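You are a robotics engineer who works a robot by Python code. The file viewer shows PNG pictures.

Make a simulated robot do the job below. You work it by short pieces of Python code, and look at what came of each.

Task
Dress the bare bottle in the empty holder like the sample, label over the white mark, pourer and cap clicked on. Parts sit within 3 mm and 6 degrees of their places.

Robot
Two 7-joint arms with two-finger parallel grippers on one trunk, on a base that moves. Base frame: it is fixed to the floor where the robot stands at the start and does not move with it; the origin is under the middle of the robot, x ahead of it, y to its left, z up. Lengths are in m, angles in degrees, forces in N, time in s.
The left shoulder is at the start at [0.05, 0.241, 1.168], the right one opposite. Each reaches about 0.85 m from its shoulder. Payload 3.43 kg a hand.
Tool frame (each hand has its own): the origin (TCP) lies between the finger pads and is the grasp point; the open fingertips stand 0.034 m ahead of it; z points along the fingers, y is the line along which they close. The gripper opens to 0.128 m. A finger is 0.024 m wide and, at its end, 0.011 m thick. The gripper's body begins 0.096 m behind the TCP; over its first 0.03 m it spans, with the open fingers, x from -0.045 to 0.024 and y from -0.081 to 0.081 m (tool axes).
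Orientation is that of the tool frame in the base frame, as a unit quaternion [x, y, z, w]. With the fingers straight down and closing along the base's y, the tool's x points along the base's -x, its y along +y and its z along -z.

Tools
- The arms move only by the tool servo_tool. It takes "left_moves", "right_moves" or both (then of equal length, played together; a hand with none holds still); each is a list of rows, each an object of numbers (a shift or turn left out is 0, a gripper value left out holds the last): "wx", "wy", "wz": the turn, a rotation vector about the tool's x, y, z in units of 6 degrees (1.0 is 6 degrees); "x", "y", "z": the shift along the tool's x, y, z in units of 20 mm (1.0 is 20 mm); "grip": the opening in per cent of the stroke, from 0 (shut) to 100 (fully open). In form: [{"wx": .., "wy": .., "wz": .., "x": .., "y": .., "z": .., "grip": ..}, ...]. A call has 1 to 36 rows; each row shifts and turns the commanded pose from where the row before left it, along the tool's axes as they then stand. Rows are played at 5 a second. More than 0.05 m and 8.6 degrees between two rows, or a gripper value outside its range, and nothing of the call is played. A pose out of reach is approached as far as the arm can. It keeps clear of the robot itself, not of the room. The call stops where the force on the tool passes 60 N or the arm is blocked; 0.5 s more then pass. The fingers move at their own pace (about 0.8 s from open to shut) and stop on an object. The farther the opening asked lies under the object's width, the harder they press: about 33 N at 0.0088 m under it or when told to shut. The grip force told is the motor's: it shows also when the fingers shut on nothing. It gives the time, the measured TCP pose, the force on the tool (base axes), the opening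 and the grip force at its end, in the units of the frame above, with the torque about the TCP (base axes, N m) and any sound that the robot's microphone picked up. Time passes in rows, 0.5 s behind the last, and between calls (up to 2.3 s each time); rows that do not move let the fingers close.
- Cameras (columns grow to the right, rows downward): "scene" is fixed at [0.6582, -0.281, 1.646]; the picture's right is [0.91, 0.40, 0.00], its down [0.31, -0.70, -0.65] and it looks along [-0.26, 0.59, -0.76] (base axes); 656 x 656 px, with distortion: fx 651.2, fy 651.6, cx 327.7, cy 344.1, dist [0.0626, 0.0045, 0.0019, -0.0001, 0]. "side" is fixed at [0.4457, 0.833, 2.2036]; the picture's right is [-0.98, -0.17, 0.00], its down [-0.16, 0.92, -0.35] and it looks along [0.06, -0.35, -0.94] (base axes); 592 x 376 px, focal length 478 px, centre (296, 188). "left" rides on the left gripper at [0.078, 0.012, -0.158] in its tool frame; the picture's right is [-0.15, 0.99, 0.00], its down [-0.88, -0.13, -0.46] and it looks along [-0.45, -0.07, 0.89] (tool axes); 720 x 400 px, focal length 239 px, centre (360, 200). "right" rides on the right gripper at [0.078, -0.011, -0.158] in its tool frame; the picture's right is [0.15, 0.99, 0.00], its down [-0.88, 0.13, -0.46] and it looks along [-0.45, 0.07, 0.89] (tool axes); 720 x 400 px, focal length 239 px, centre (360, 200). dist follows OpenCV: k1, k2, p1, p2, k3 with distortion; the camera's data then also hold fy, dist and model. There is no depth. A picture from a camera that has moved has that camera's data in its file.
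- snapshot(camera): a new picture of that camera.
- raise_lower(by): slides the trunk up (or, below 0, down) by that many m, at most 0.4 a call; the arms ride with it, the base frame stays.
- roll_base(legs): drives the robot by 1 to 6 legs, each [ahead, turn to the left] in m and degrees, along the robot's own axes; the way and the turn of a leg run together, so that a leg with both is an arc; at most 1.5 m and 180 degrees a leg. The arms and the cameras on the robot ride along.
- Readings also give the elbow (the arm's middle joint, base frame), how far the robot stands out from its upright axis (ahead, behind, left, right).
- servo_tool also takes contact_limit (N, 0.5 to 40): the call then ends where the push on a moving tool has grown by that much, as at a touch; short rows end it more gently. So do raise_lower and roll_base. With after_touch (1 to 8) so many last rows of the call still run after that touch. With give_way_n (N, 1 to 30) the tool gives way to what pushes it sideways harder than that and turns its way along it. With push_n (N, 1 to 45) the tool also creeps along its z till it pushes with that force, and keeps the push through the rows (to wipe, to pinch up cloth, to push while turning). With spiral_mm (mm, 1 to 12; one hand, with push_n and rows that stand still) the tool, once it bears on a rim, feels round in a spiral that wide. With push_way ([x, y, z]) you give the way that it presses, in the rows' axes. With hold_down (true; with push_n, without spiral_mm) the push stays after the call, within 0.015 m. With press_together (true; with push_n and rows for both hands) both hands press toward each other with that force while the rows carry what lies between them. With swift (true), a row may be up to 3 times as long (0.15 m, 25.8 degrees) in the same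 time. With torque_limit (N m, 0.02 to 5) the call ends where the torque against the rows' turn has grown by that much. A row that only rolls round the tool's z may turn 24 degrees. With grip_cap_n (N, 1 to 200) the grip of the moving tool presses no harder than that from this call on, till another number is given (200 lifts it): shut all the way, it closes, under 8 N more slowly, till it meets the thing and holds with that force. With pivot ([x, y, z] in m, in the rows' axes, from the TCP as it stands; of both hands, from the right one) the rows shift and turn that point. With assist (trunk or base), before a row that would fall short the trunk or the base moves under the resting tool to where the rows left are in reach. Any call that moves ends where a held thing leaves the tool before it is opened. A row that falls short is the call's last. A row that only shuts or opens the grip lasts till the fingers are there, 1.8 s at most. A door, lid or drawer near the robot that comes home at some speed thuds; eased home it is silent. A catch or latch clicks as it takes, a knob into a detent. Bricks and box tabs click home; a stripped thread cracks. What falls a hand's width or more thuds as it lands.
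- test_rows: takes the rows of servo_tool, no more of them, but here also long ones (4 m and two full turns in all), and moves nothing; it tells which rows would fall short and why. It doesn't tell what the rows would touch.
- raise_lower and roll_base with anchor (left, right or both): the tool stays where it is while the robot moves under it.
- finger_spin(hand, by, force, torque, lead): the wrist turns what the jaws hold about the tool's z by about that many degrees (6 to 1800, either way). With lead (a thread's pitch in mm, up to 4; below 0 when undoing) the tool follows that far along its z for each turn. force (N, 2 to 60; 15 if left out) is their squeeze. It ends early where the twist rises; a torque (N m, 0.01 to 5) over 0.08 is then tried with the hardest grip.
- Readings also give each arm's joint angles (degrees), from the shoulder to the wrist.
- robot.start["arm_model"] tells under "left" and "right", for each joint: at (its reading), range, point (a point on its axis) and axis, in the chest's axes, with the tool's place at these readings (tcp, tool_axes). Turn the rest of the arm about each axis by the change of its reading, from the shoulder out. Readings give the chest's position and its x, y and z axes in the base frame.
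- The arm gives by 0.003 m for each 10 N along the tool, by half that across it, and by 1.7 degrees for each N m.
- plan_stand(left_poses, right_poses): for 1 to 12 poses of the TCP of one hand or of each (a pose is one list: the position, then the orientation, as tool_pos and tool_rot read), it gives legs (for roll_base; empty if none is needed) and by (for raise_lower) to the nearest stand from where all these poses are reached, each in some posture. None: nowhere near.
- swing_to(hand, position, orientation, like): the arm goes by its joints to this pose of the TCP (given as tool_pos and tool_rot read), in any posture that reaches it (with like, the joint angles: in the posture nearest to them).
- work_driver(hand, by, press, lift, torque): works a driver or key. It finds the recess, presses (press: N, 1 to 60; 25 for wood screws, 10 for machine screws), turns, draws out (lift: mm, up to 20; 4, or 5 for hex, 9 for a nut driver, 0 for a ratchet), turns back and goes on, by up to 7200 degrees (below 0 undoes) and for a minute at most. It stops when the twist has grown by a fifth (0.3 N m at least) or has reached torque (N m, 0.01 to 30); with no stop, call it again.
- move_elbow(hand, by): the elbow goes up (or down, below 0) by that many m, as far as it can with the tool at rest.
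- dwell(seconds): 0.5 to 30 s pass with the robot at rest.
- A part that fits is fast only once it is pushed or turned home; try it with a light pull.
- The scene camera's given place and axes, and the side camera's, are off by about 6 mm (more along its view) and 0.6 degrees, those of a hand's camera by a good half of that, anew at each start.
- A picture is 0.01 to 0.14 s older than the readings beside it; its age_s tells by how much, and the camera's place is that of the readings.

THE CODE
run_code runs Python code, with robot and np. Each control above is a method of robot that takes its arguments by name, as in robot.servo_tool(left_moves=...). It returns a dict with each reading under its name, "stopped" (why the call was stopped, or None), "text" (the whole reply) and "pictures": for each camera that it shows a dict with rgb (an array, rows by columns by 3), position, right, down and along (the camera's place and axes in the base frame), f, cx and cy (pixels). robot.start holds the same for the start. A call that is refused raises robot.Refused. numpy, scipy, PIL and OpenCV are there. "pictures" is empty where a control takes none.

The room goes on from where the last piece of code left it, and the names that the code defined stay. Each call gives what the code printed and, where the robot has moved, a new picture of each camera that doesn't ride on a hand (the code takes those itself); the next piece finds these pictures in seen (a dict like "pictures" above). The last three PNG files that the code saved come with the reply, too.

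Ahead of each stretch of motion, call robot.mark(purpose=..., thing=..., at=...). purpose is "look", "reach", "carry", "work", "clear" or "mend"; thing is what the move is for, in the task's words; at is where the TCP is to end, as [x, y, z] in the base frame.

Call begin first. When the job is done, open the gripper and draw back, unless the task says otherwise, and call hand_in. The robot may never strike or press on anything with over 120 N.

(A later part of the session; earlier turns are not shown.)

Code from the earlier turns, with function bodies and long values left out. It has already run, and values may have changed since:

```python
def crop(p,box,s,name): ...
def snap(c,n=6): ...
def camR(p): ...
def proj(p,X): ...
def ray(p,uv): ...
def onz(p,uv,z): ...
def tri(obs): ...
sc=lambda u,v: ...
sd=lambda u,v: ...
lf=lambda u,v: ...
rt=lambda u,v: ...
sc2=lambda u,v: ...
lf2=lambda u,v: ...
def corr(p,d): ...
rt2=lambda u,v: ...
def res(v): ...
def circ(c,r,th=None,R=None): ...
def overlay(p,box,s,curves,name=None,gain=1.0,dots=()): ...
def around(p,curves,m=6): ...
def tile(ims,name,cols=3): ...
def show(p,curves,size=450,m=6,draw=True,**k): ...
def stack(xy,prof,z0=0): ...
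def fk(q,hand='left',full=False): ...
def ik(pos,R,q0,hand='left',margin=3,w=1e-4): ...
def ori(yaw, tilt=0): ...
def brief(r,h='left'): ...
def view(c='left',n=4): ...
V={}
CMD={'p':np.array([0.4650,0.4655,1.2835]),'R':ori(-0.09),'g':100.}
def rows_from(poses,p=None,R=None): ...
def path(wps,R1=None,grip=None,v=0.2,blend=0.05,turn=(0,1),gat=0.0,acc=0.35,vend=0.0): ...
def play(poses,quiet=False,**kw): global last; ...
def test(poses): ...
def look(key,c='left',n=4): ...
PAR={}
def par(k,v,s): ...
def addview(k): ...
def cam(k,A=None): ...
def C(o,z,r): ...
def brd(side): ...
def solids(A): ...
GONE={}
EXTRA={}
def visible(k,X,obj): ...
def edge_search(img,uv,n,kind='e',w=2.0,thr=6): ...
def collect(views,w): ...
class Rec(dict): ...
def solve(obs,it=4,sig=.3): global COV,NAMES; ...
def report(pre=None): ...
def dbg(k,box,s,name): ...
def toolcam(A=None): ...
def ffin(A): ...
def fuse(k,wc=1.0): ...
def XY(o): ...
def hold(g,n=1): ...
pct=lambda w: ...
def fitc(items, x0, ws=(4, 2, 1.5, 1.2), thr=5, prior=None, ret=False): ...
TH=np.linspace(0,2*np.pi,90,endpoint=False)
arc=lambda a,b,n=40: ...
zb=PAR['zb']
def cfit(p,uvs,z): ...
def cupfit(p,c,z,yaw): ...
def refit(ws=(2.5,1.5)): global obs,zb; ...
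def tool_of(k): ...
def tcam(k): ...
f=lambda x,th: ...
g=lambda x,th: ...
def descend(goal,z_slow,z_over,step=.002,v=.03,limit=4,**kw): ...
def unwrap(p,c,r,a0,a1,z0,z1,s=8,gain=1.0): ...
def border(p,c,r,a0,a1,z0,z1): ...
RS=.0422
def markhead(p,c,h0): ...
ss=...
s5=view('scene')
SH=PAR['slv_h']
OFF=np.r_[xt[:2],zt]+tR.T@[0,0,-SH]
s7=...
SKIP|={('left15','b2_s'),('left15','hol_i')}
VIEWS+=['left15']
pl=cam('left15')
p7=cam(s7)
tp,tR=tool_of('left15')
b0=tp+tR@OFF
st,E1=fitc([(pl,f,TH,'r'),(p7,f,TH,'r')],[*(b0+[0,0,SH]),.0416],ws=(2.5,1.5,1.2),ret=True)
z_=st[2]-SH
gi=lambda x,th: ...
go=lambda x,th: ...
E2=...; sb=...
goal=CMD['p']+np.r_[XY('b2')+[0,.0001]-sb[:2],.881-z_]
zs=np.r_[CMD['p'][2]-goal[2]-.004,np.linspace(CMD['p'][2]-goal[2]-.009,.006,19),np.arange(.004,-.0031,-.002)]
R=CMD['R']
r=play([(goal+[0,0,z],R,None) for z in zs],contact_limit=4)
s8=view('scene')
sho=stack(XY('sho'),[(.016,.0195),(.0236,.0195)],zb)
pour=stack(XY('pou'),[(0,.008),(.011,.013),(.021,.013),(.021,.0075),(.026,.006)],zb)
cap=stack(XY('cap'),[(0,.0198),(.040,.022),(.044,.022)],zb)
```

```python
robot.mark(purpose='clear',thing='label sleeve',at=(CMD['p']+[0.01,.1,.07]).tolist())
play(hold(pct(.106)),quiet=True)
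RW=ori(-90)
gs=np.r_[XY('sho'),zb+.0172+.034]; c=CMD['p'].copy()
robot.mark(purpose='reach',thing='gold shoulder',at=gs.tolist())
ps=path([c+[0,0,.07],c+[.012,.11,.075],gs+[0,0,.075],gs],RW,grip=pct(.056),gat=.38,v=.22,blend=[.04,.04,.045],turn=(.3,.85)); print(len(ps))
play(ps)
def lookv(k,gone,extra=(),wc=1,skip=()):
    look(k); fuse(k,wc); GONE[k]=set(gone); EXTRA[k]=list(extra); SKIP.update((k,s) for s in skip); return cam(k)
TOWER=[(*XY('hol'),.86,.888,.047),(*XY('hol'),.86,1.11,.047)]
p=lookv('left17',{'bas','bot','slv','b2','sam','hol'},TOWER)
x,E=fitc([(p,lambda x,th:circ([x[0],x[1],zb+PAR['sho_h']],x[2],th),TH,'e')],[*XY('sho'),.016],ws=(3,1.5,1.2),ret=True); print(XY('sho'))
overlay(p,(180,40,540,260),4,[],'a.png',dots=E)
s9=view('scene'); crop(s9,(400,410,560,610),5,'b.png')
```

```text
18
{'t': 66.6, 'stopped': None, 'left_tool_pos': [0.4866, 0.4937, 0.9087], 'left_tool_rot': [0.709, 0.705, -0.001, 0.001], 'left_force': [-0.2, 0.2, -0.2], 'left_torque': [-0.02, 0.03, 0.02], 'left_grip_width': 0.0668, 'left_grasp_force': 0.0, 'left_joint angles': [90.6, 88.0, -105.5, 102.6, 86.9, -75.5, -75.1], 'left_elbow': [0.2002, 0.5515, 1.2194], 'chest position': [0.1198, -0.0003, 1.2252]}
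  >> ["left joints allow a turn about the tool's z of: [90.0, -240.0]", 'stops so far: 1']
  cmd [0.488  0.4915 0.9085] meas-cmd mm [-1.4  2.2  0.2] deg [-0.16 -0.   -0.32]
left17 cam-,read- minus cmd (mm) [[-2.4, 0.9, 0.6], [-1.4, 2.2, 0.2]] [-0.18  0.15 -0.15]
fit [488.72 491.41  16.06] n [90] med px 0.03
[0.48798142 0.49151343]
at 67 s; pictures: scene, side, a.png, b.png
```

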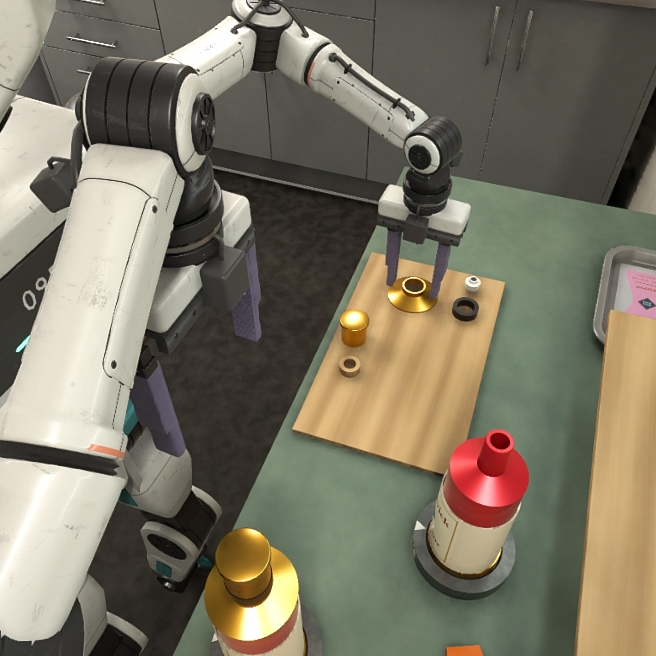

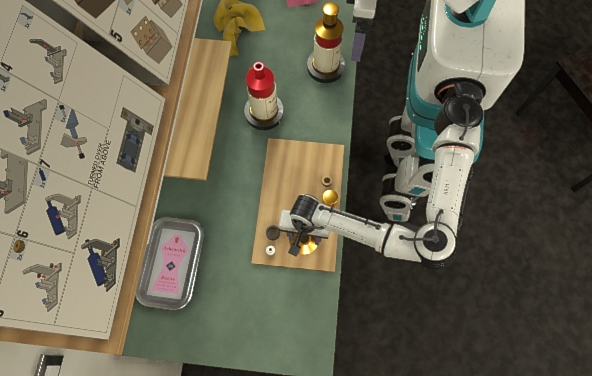

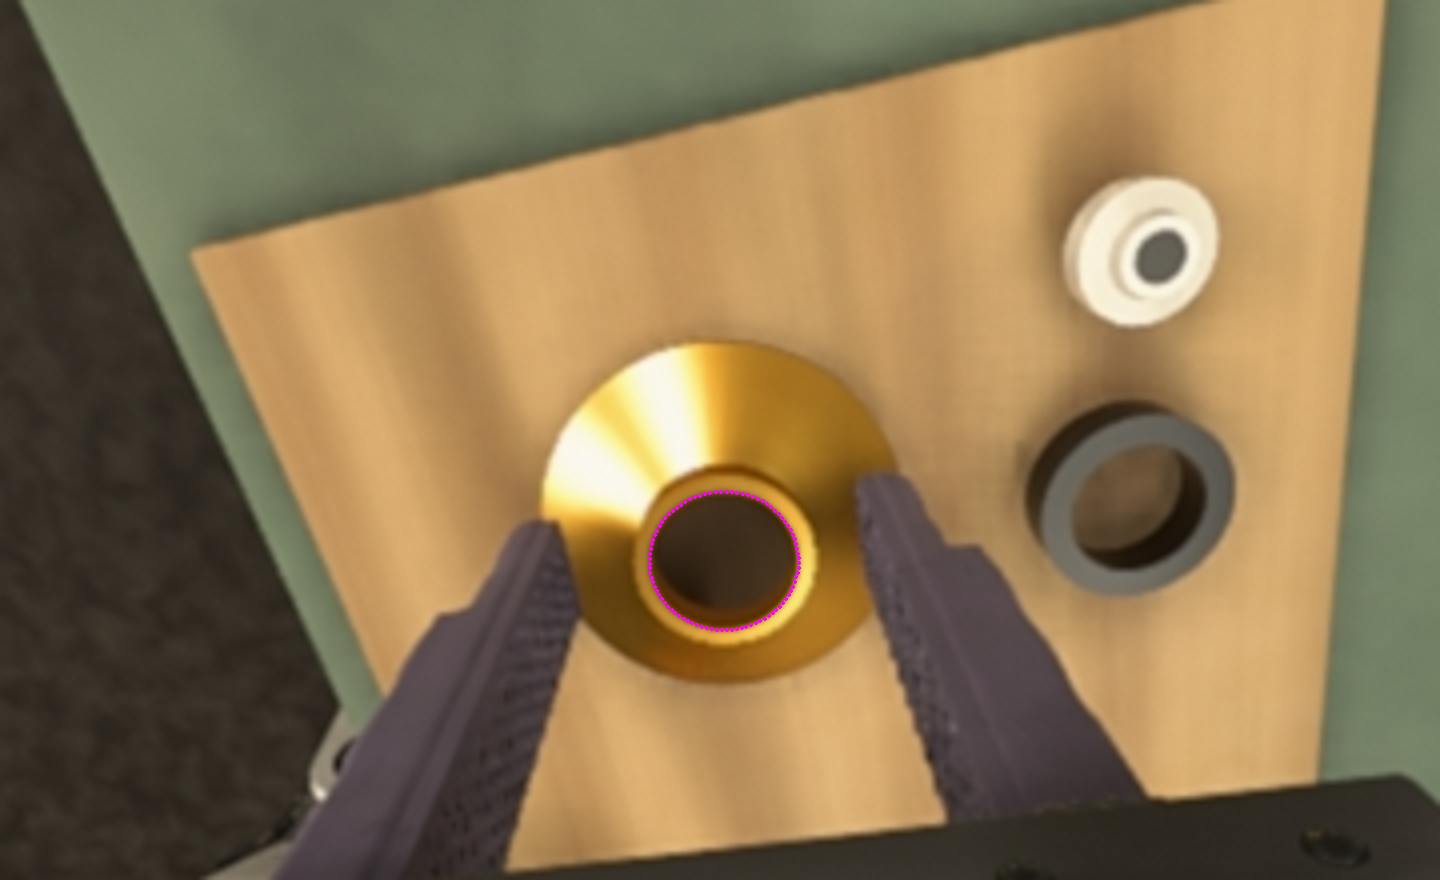

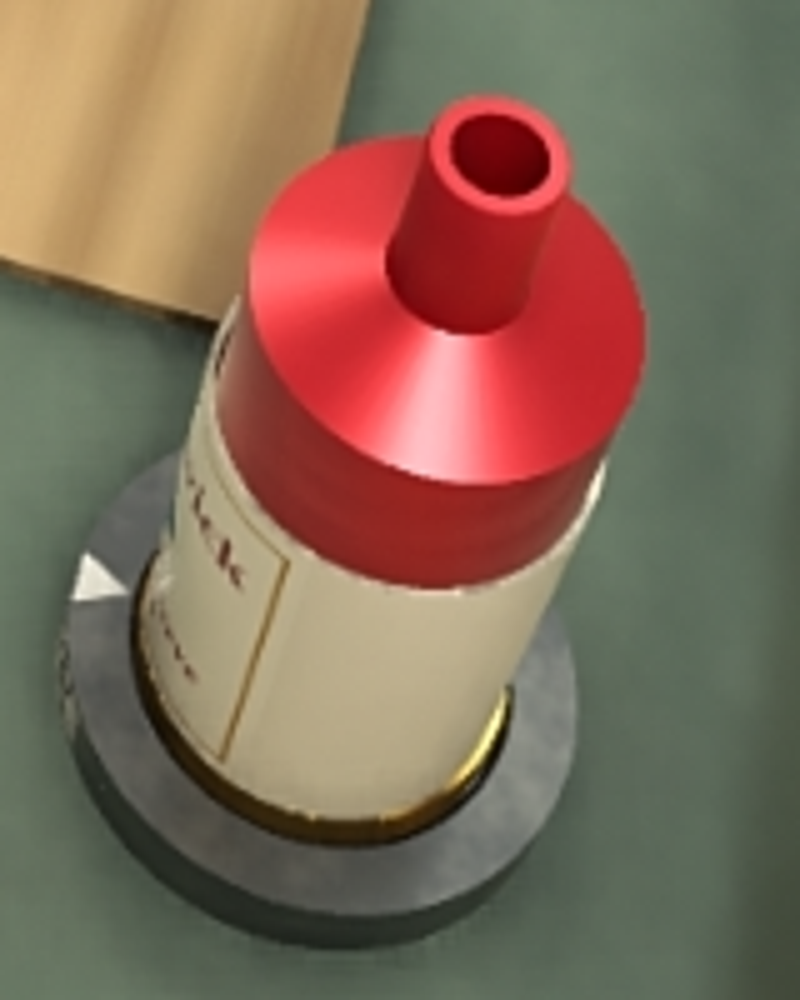

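```python
VIEWS+=['left17']; refit(); report(('cam_left','zb','sho','ring','pou','b2','v_left17')); hz=PAR['hol_z']; top=PAR['b2_z']+PAR['bot_h']
mo=fitc([(cam(s9),lambda x,th:circ([x[0],x[1],top],x[2],th),TH,'e')],[*XY('b2'),.009],ws=(2,1.5,1.2))
mo5=fitc([(cam(s5),lambda x,th:circ([x[0],x[1],top],x[2],th),TH,'e')],[*XY('b2'),.009],ws=(2,1.5,1.2))
NECK=XY('b2')+mo[:2]-mo5[:2]
r=play(hold(0),grip_cap_n=20)
look('left18'); fuse('left18',.3)
tp,tR=tool_of('left17'); zt=(tR.T@(np.r_[XY('sho'),zb+PAR['sho_h']]-tp))[2]
xt=fitc([(tcam('left18'),lambda x,th:circ([x[0],x[1],zt],x[2],th),TH,'e')],[0,0,.016],ws=(3,1.5,1.2))
OFF=np.r_[xt[:2],zt+PAR['sho_h']]; print('shoulder bottom in tool',OFF.round(4))
def carry_to_neck(stop,clear=.018,out=.10):
    c=CMD['p']; g=np.r_[NECK,top]-RW@OFF; u=(c-g)[:2]; u/=np.linalg.norm(u)
    return path([c+[0,0,.07],g+np.r_[u*out,clear+.004],g+[0,0,clear+.004],g+[0,0,stop]],RW,v=.2,acc=.3,blend=[.045,.05,.012])
if .036<r['left_grip_width']<.042:
    goal=np.r_[NECK,1.0476]-RW@OFF
    robot.mark(purpose='carry',thing='gold shoulder',at=goal.tolist())
    ps=carry_to_neck(.003); print(len(ps),[(round(float(np.linalg.norm(q[0][:2]-goal[:2])),3),round(float(q[0][2]-OFF[2]-top),3)) for q in ps[-9:]])
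    play(ps)
    p=lookv('left19',{'bas','bot','slv','sho','sam'},[(*NECK,.86,1.05,.046),(*NECK,1.10,1.13,.046)],skip=['b2','hol_i']); s10=view('scene')
    crop(V['left19'],(240,70,480,250),5,'a.png'); crop(s10,(420,360,600,540),5,'b.png')
```

```text
cam_left_0 0.4(0.2); cam_left_1 1.9(0.4); cam_left_2 -3.9(0.7); cam_left_3 -3.0(0.6); cam_left_4 1.4(0.6); cam_left_5 -5.4(0.9); zb 857.2(0.8); ring_x 579.5(0.3); ring_y 487.1(0.3); sho_x 488.1(0.3); sho_y 491.5(0.3); pou_x 575.8(0.3); pou_y 541.1(0.3); ring_ro 20.8(0.1); ring_ri 14.6(0.1); ring_h 13.4(0.1); sho_ro 42.5(0.1); sho_e 2.1(0.2); sho_ri 16.1(0.1); sho_h 23.3(0.1); pou_rh 4.5(0.1); pou_h 25.9(0.1); pou_rf 12.9(0.1); pou_hf 19.8(0.2); b2_x 682.0(0.3); b2_y 95.0(0.3); b2_z 863.1(0.8); v_left17_0 -0.3(0.3); v_left17_1 -0.1(0.3); v_left17_2 0.2(0.3); v_left17_3 -0.3(1.1); v_left17_4 -1.0(1.0); v_left17_5 -0.5(0.7)
fit [681.93  94.68   9.4 ] n [90] med px 0.06
fit [681.97  94.89   9.37] n [90] med px 0.06
{'t': 68.0, 'stopped': None, 'left_tool_pos': [0.4858, 0.492, 0.9092], 'left_tool_rot': [0.709, 0.705, -0.001, 0.001], 'left_force': [-0.2, 0.3, 0.4], 'left_torque': [0.01, 0.01, -0.02], 'left_grip_width': 0.0369, 'left_grasp_force': 19.1, 'left_joint angles': [90.6, 88.0, -105.3, 102.8, 86.9, -75.7, -75.0], 'left_elbow': [0.2002, 0.5515, 1.2194], 'chest position': [0.1198, -0.0003, 1.2252]}
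  >> ["left joints allow a turn about the tool's z of: [90.0, -240.0]", 'stops so far: 1']
  cmd [0.488  0.4915 0.9085] meas-cmd mm [-2.2  0.5  0.7] deg [-0.16 -0.   -0.32]
left18 cam-,read- minus cmd (mm) [[-1.5, -0.2, -0.7], [-2.2, 0.5, 0.7]] [-0.15  0.2  -0.2 ]
fit [-0.16  0.09 15.99] n [89] med px 0.05
shoulder bottom in tool [-0.0002  0.0001  0.0513]
19 [(0.188, -0.029), (0.155, -0.01), (0.121, 0.008), (0.085, 0.019), (0.05, 0.022), (0.022, 0.022), (0.003, 0.019), (0.0, 0.008), (0.0, 0.003)]
{'t': 72.3, 'stopped': None, 'left_tool_pos': [0.6815, 0.0942, 1.1587], 'left_tool_rot': [0.708, 0.706, 0.0, -0.001], 'left_force': [-0.6, 0.2, -0.5], 'left_torque': [0.01, -0.01, -0.03], 'left_grip_width': 0.0369, 'left_grasp_force': 18.1, 'left_joint angles': [110.9, 12.3, -95.4, 56.0, 107.5, -100.7, -45.7], 'left_elbow': [0.4567, 0.2878, 1.3326], 'chest position': [0.1199, -0.0003, 1.2249]}
  >> ["left joints allow a turn about the tool's z of: [120.0, -220.0]", 'stops so far: 1']
  cmd [0.6819 0.0949 1.1589] meas-cmd mm [-0.4 -0.7 -0.2] deg [ 0.08  0.08 -0.16]
left19 cam-,read- minus cmd (mm) [[-1.5, -0.6, 0.0], [-0.4, -0.7, -0.2]] [ 0.11  0.07 -0.33]
at 72 s; pictures: scene, side, a.png, b.png
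```

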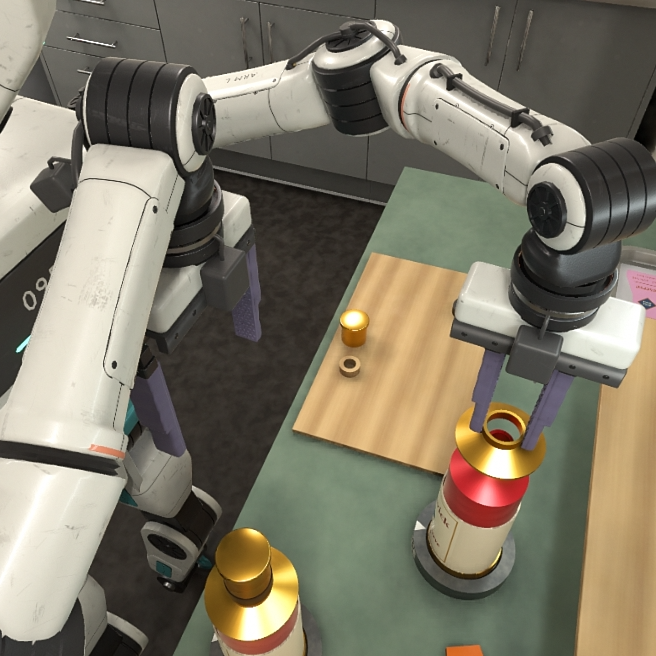

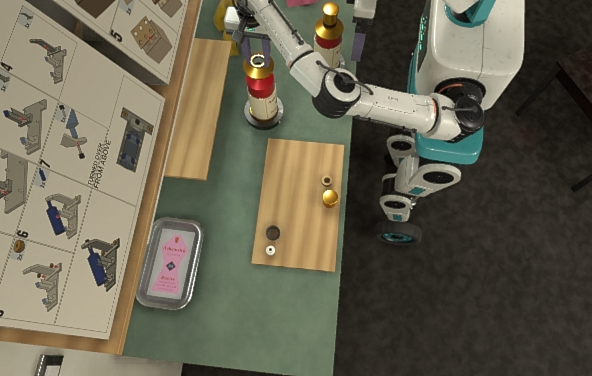

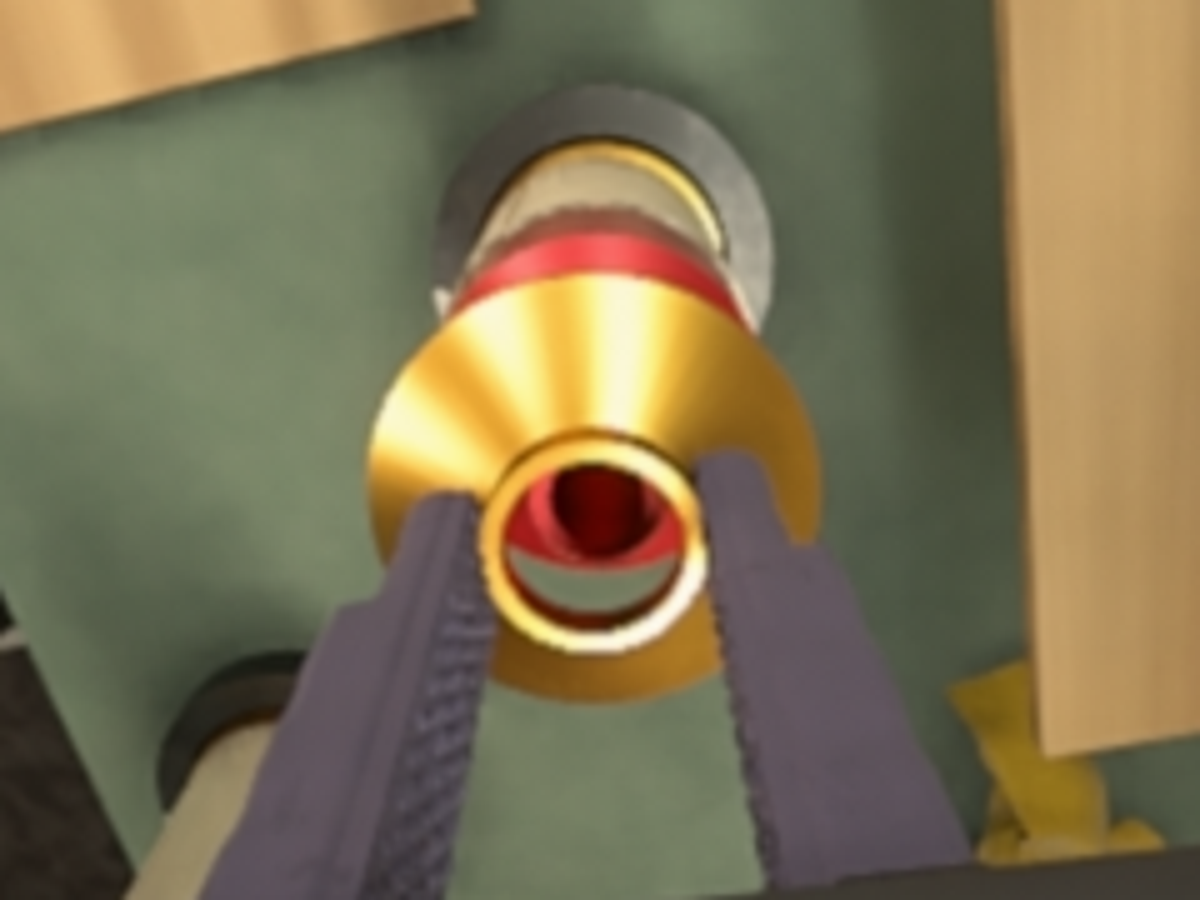

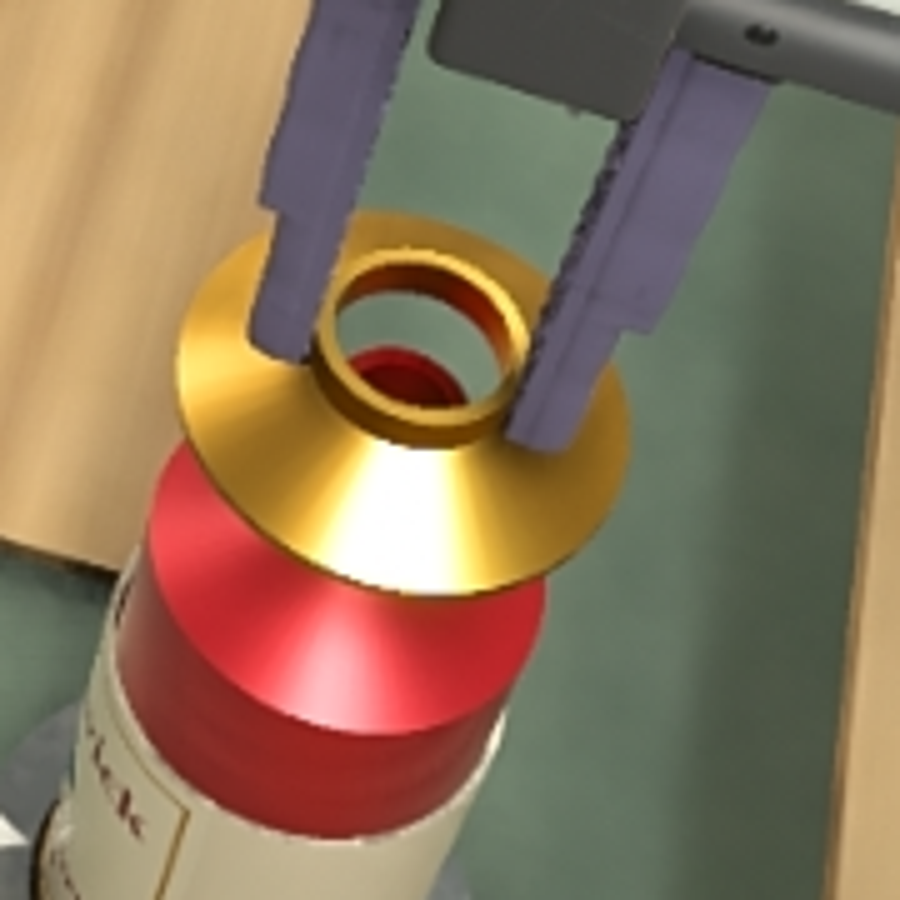

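```python
VIEWS+=['left19']; refit(); top=PAR['b2_z']+PAR['bot_h']; NECK=XY('b2')+mo[:2]-mo5[:2]
pl=cam('left19'); p7=cam(s10); tp,tR=tool_of('left19'); b0=tp+tR@OFF; print('tool',tp.round(4),'pred',b0.round(4),'neck',NECK.round(4))
st=fitc([(pl,f,TH,'e'),(p7,f,TH,'e')],[*(b0+[0,0,PAR['sho_h']]),.016],ws=(1.5,1.2,1.))
sr=fitc([(pl,f,np.r_[arc(20,160),arc(245,295,15)],'e'),(p7,f,arc(150,350),'e')],[*(b0+[0,0,.001]),.0425],ws=(1.5,1.2,1.))
m2=fitc([(pl,lambda x,th:circ([x[0],x[1],top],.0091,th),arc(160,380),'e')],NECK,ws=(2,1.5,1.2))
d=(m2+NECK)/2-st[:2]; print('corr',d*1000)
if np.linalg.norm(d)<.003 and np.linalg.norm(st[:2]-sr[:2])<.0012:
    goal=CMD['p']+np.r_[d,1.0476-(st[2]-PAR['sho_h'])]
    r=descend(goal,.006,.004,v=.025,limit=4)
    look('left20'); fuse('left20',0); s11=view('scene')
    crop(V['left20'],(240,70,480,250),5,'a.png'); crop(s11,(420,390,600,570),5,'b.png')
```

```text
tool [0.6812 0.0945 1.1586] pred [0.6812 0.0945 1.1073] neck [0.682  0.0947]
fit [ 681.24   94.15 1129.55   16.12] n [89, 89] med px 0.19
fit [ 681.25   94.28 1108.74   42.46] n [54, 34] med px 0.12
fit [681.95  94.09] n [29] med px 0.1
corr [0.71547201 0.25930132]
{'t': 76.2, 'stopped': "stopped in row 16 (left hand): the force on the tool changed by as much as was asked; the commanded pose now lies on the row's line, as far along as the tool got", 'left_tool_pos': [0.6811, 0.0949, 1.0998], 'left_tool_rot': [0.708, 0.706, 0.0, -0.001], 'left_force': [0.9, 0.4, 0.2], 'left_torque': [0.02, -0.03, -0.03], 'left_grip_width': 0.0369, 'left_grasp_force': 18.6, 'left_joint angles': [105.3, 14.9, -95.9, 62.3, 103.9, -95.2, -42.8], 'left_elbow': [0.4636, 0.299, 1.3032], 'chest position': [0.1198, -0.0003, 1.2248]}
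  >> ["left joints allow a turn about the tool's z of: [130.0, -220.0]", 'stops so far: 1', "stopped in row 16 (left hand): the force on the tool changed by as much as was asked; the commanded pose now lies on the row's line, as far along as the tool got"]
  cmd [0.6811 0.0949 1.0998] meas-cmd mm [0. 0. 0.] deg [0. 0. 0.]
  rows 16 goal [0.6826 0.0952 1.1002]
left20 cam-,read- minus cmd (mm) [[-0.5, -1.2, 0.7], [-1.5, -0.3, 0.0]] [ 0.09  0.01 -0.15]
at 76 s; pictures: scene, side, a.png, b.png
```

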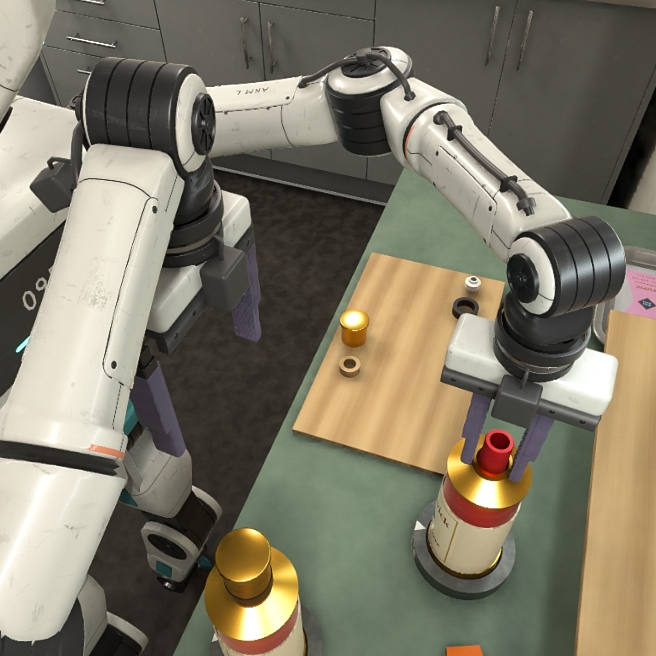

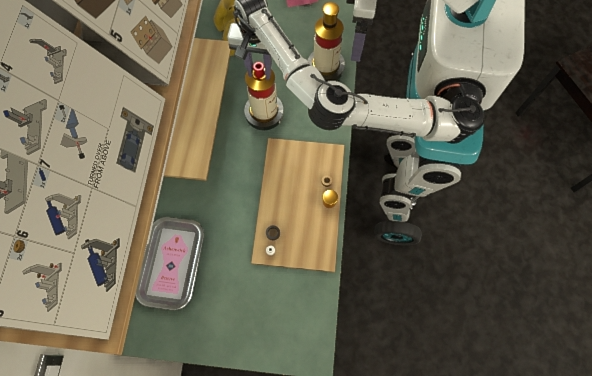

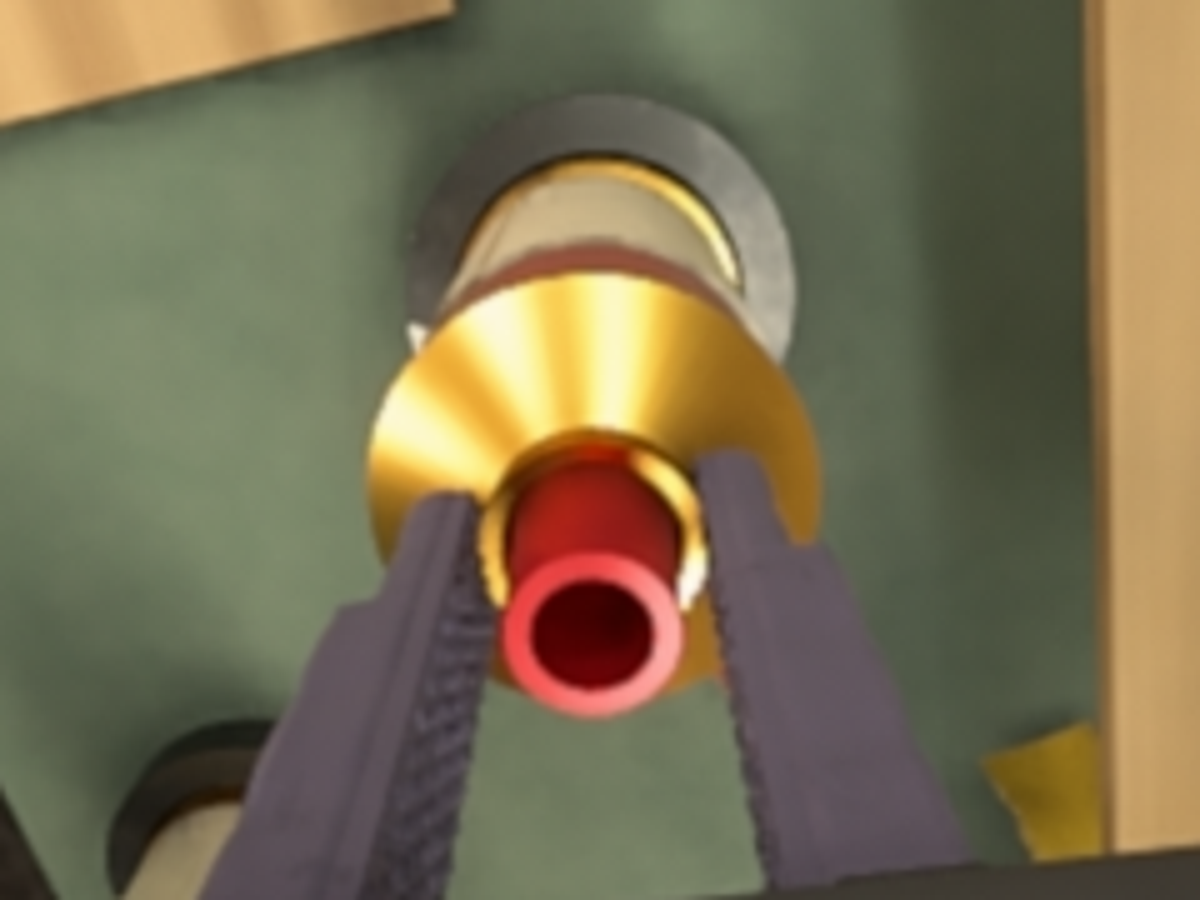

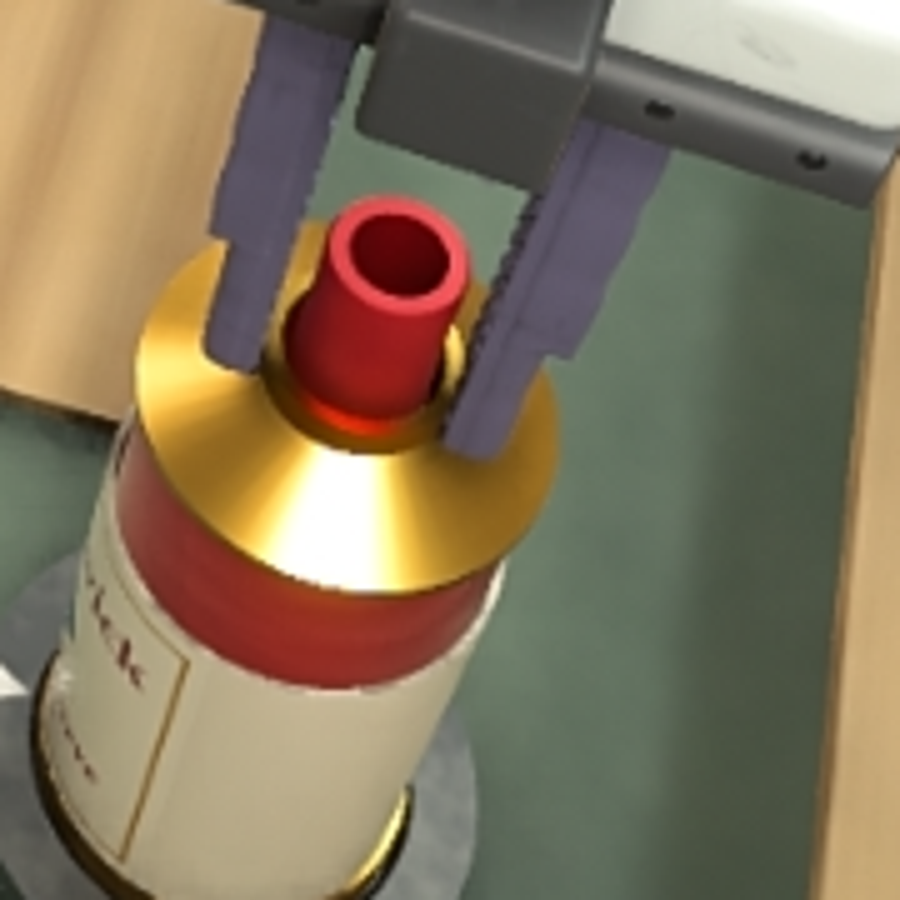

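```python
sr=fitc([(cam('left20'),f,arc(20,160),'e'),(cam(s11),f,arc(150,350),'e')],[*NECK,1.0497,.0425],ws=(2,1.2,1.)); print('sample',ss[2])
def leave_to(gs,thing,prev,open_w,up=.035):
    c=CMD['p'].copy()
    robot.mark(purpose='clear',thing=prev,at=(c+[0,.08,up]).tolist())
    play(hold(pct(open_w)),quiet=True)
    robot.mark(purpose='reach',thing=thing,at=gs.tolist())
    ps=path([c+[0,0,up],c+[-.003,.09,up],gs+[0,0,.07],gs],RW,v=.22,blend=[.02,.04,.045]); print(len(ps))
    return play(ps)
assert abs(sr[2]-ss[2])<.002
RH=PAR['ring_h']
gs=np.r_[XY('ring')+[.0008,-.0003],zb+.003+.034]
leave_to(gs,'black neck ring','gold shoulder',.058)
p=lookv('left21',{'bas','bot','slv','b2','sam','hol','sho'},TOWER)
ringfit=lambda p,c,z,a=0:fitc([(p,lambda x,th:circ([x[0],x[1],z],x[2],th),arc(a+110,a+250),'e'),(p,lambda x,th:circ([x[0],x[1],z],x[3],th),arc(a-75,a+75),'e'),
   (p,lambda x,th:circ([x[0],x[1],z+(-RH if z>.5 else RH)],x[2],th),arc(a-60,a+60),'e'),(p,lambda x,th:circ([x[0],x[1],z+(-RH if z>.5 else RH)],x[3],th),arc(a+110,a+250),'e')],[*c,.0208,.0146],ws=(2.5,1.5,1.2),ret=True)
x,E=ringfit(p,XY('ring'),zb+RH,90); print(XY('ring'))
s12=view('scene')
if np.linalg.norm(x[:2]-XY('ring'))<.002 and min(map(len,E))>30:
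    VIEWS+=['left21']; refit(); top=PAR['b2_z']+PAR['bot_h']
    r=play(hold(0),grip_cap_n=20); look('left22'); fuse('left22',.3)
    tp,tR=tool_of('left21'); zt=(tR.T@(np.r_[XY('ring'),zb+RH]-tp))[2]
    xt,E=ringfit(tcam('left22'),[0,0],zt); OFF=np.r_[xt[:2],zt+RH]; print('ring bottom in tool',OFF.round(4)); p=cam('left22')
overlay(p,(240,70,480,250),5,[],'a.png',dots=E); crop(s12,(420,400,580,570),5,'b.png')
```

```text
fit [ 681.52   94.14 1049.68   42.47] n [37, 40] med px 0.11
sample 1.0496801690807007
16
{'t': 80.6, 'stopped': None, 'left_tool_pos': [0.5797, 0.4861, 0.8928], 'left_tool_rot': [0.708, 0.706, 0.0, 0.0], 'left_force': [-0.2, 0.4, 3.4], 'left_torque': [-0.03, 0.09, -0.01], 'left_grip_width': 0.058, 'left_grasp_force': 0.6, 'left_joint angles': [87.5, 70.1, -104.5, 82.0, 91.5, -73.1, -78.4], 'left_elbow': [0.2914, 0.5265, 1.2169], 'chest position': [0.1196, -0.0005, 1.2251]}
  >> ["left joints allow a turn about the tool's z of: [90.0, -250.0]", 'stops so far: 1']
  cmd [0.5803 0.4868 0.8943] meas-cmd mm [-0.6 -0.7 -1.5] deg [ 0.    0.   -0.16]
left21 cam-,read- minus cmd (mm) [[-0.9, -1.2, -0.5], [-0.6, -0.7, -1.5]] [ 0.07 -0.06 -0.22]
fit [579.42 486.78  20.9   14.83] n [40, 38, 40, 37] med px 0.07
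[0.57947502 0.48712318]
{'t': 82.0, 'stopped': None, 'left_tool_pos': [0.5799, 0.4862, 0.893], 'left_tool_rot': [0.708, 0.706, 0.0, 0.0], 'left_force': [-0.5, -0.7, 2.5], 'left_torque': [-0.04, -0.02, -0.03], 'left_grip_width': 0.0408, 'left_grasp_force': 18.4, 'left_joint angles': [87.5, 70.0, -104.5, 81.7, 91.6, -73.3, -78.4], 'left_elbow': [0.2961, 0.5266, 1.2124], 'chest position': [0.1196, -0.0005, 1.225]}
  >> ["left joints allow a turn about the tool's z of: [90.0, -250.0]", 'stops so far: 1']
  cmd [0.5803 0.4868 0.8943] meas-cmd mm [-0.4 -0.6 -1.3] deg [ 0.    0.   -0.16]
left22 cam-,read- minus cmd (mm) [[-2.0, -1.0, -0.6], [-0.4, -0.6, -1.3]] [ 0.08  0.15 -0.15]
fit [ 0.78  0.1  20.83 14.76] n [40, 38, 40, 36] med px 0.07
ring bottom in tool [0.0008 0.0001 0.0359]
at 82 s; pictures: scene, side, a.png, b.png
```

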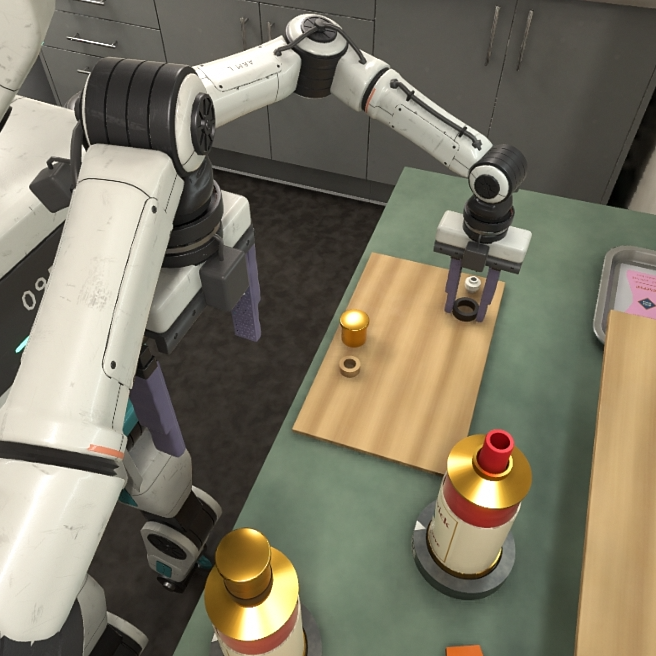

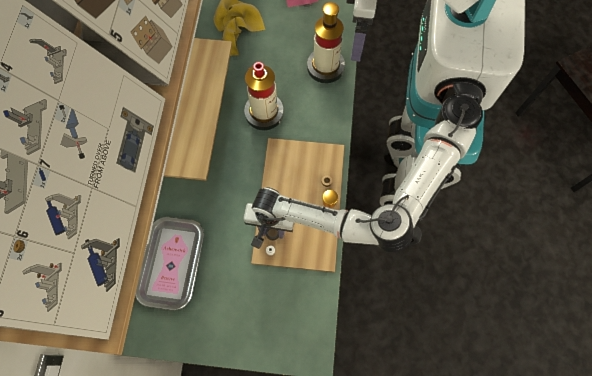

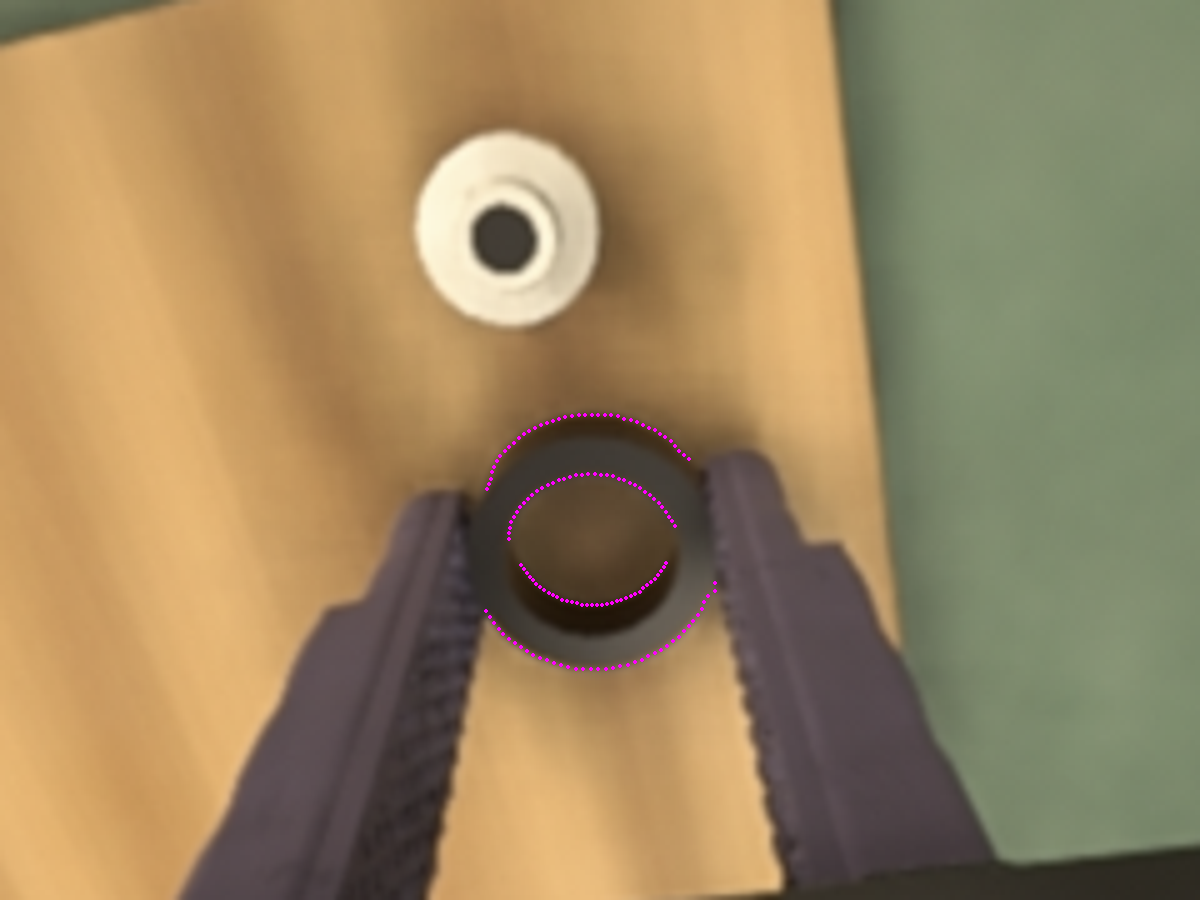

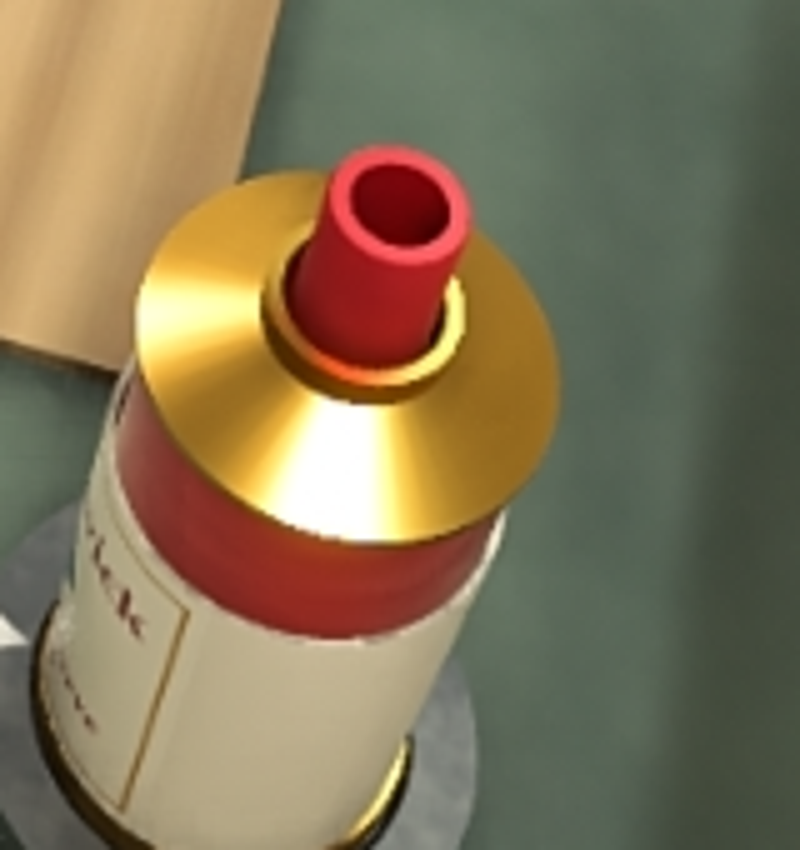

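```python
def neck_now(s):
    g=lambda x,th:circ([x[0],x[1],top],x[2],th)
    return XY('b2')+fitc([(cam(s),g,TH,'e')],[*XY('b2'),.009],ws=(2,1.5,1.2))[:2]-fitc([(cam(s5),g,TH,'e')],[*XY('b2'),.009],ws=(2,1.5,1.2))[:2]
NECK=neck_now(s12); print(NECK)
goal=np.r_[NECK,1.0709]-RW@OFF
robot.mark(purpose='carry',thing='black neck ring',at=goal.tolist())
play(carry_to_neck(.006,clear=.016))
p=lookv('left23',{'bas','bot','slv','sho','sam','ring'},[(*NECK,.86,1.05,.046),(*NECK,1.10,1.13,.024)],skip=['b2','hol_i']); s13=view('scene')
VIEWS+=['left23']; refit(); top=PAR['b2_z']+PAR['bot_h']; NECK=neck_now(s12)
pl=cam('left23'); p7=cam(s13); tp,tR=tool_of('left23'); b0=tp+tR@OFF; print('tool',tp.round(4),'pred',b0.round(4),'neck',NECK.round(4))
ft=lambda r_,dz:(lambda x,th:circ([x[0],x[1],x[2]+dz],r_,th))
st,E=fitc([(pl,ft(.0208,RH),arc(200,340),'e'),(pl,ft(.0147,RH),arc(15,165),'e'),(pl,ft(.0208,0),arc(30,150),'e'),(pl,ft(.0147,0),arc(200,340),'e'),
  (p7,ft(.0208,RH),arc(30,150),'e'),(p7,ft(.0147,RH),arc(200,340),'e'),(p7,ft(.0208,0),arc(210,330),'e'),(p7,ft(.0147,0),arc(30,150),'e')],b0,ws=(1.5,1.2,1.),ret=True)
m2,E2=fitc([(pl,lambda x,th:circ([x[0],x[1],top],.0091,th),arc(160,380),'e'),(p7,lambda x,th:circ([x[0],x[1],top],.0093,th),arc(40,140),'e')],NECK,ws=(2,1.5,1.2),ret=True)
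overlay(pl,(310,130,410,220),9,[],'a.png',dots=E[:4]+E2[:1]); overlay(p7,(460,400,550,490),9,[],'b.png',dots=E[4:]+E2[1:])
```

```text
fit [681.93  94.69   9.4 ] n [90] med px 0.05
fit [681.99  94.92   9.37] n [90] med px 0.06
[0.681944   0.09475879]
{'t': 86.1, 'stopped': None, 'left_tool_pos': [0.681, 0.0932, 1.1462], 'left_tool_rot': [0.708, 0.706, 0.0, 0.0], 'left_force': [-0.2, -0.2, 0.0], 'left_torque': [-0.01, 0.02, -0.02], 'left_grip_width': 0.0408, 'left_grasp_force': 18.5, 'left_joint angles': [108.4, 12.8, -92.9, 57.3, 104.7, -100.8, -44.6], 'left_elbow': [0.4619, 0.2912, 1.3242], 'chest position': [0.1198, -0.0004, 1.2249]}
  >> ["left joints allow a turn about the tool's z of: [120.0, -220.0]", 'stops so far: 1']
  cmd [0.6818 0.094  1.1464] meas-cmd mm [-0.8 -0.8 -0.2] deg [ 0.    0.   -0.16]
left23 cam-,read- minus cmd (mm) [[-1.7, -1.0, -0.4], [-0.8, -0.8, -0.2]] [ 0.1   0.18 -0.11]
fit [681.98  94.67   9.4 ] n [90] med px 0.05
fit [682.04  94.9    9.37] n [90] med px 0.06
tool [0.6807 0.0935 1.1461] pred [0.6807 0.0943 1.1103] neck [0.682  0.0947]
fit [ 680.84   93.89 1110.2 ] n [37, 33, 33, 39, 40, 39, 40, 40] med px 0.16
fit [681.97  94.49] n [34, 25] med px 0.15
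at 86 s; pictures: scene, side, a.png, b.png
```

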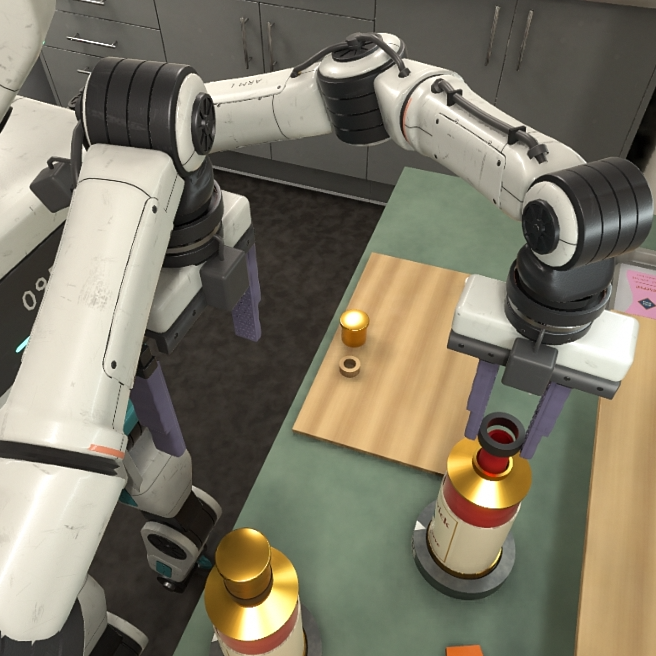

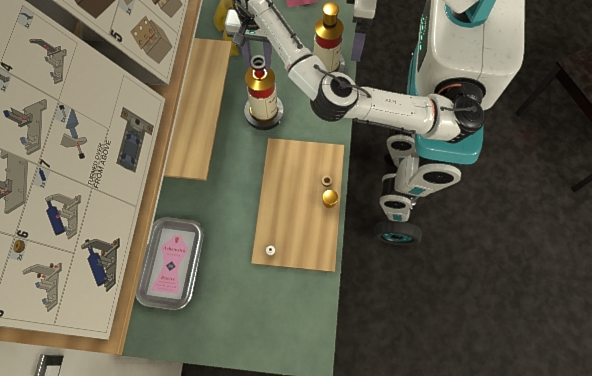

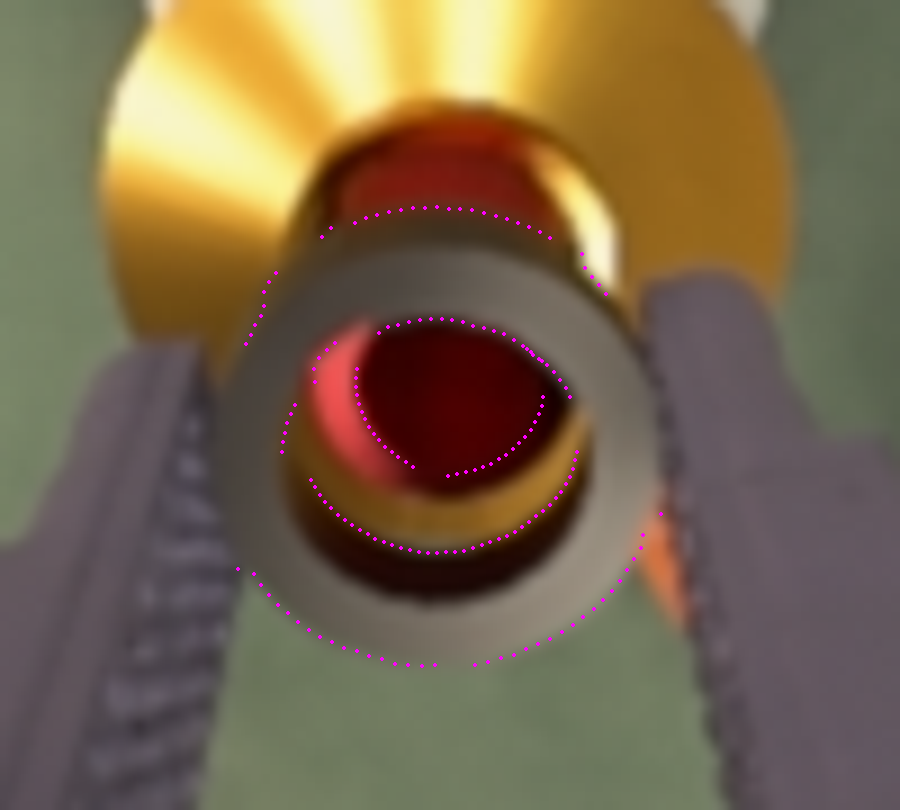

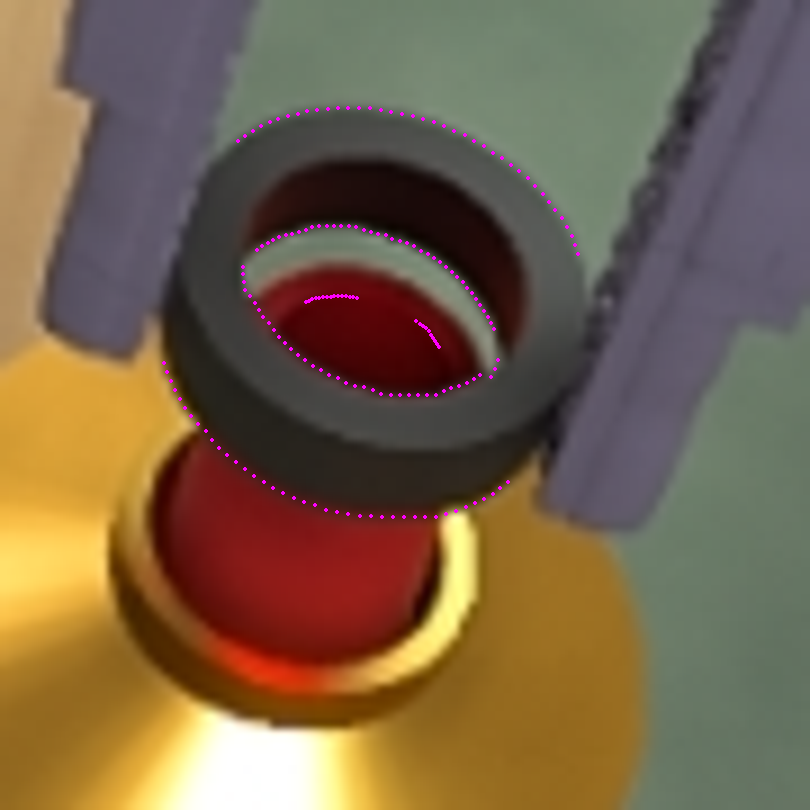

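```python
d=(m2+NECK)/2-st[:2]+[.00015,0]
goal=CMD['p']+np.r_[d,1.0709-st[2]]; h0=CMD['p'][2]-goal[2]
zs=np.r_[h0-.001,h0-.003,h0-.0055,h0-.008,np.linspace(h0-.012,.006,6),np.arange(.004,-.0041,-.002)]
R=CMD['R']; r=play([(goal+[0,0,z],R,None) for z in zs],contact_limit=4); print(len(zs),goal)
if r['stopped']: CMD['p'][:2]=goal[:2]; CMD['R']=R
look('left24'); fuse('left24',0); s14=view('scene')
crop(V['left24'],(290,110,430,240),6,'a.png'); crop(s14,(440,400,560,520),7,'b.png')
```

```text
{'t': 89.6, 'stopped': "stopped in row 15 (left hand): the force on the tool changed by as much as was asked; the commanded pose now lies on the row's line, as far along as the tool got", 'left_tool_pos': [0.6839, 0.0935, 1.1068], 'left_tool_rot': [0.707, 0.707, -0.002, -0.001], 'left_force': [1.0, 0.0, 0.2], 'left_torque': [-0.01, 0.03, 0.02], 'left_grip_width': 0.0408, 'left_grasp_force': 18.2, 'left_joint angles': [105.4, 14.2, -94.8, 60.7, 103.6, -96.5, -43.4], 'left_elbow': [0.4651, 0.2991, 1.3041], 'chest position': [0.1197, -0.0003, 1.2247]}
  >> ["left joints allow a turn about the tool's z of: [130.0, -220.0]", 'stops so far: 1', "stopped in row 15 (left hand): the force on the tool changed by as much as was asked; the commanded pose now lies on the row's line, as far along as the tool got"]
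  cmd [0.6839 0.0935 1.1068] meas-cmd mm [0. 0. 0.] deg [0. 0. 0.]
15 [0.6831371  0.09470976 1.10712573]
left24 cam-,read- minus cmd (mm) [[-0.2, -1.4, -0.1], [0.8, -1.2, 0.0]] [-0.03  0.2  -0.25]
at 90 s; pictures: scene, side, a.png, b.png
```

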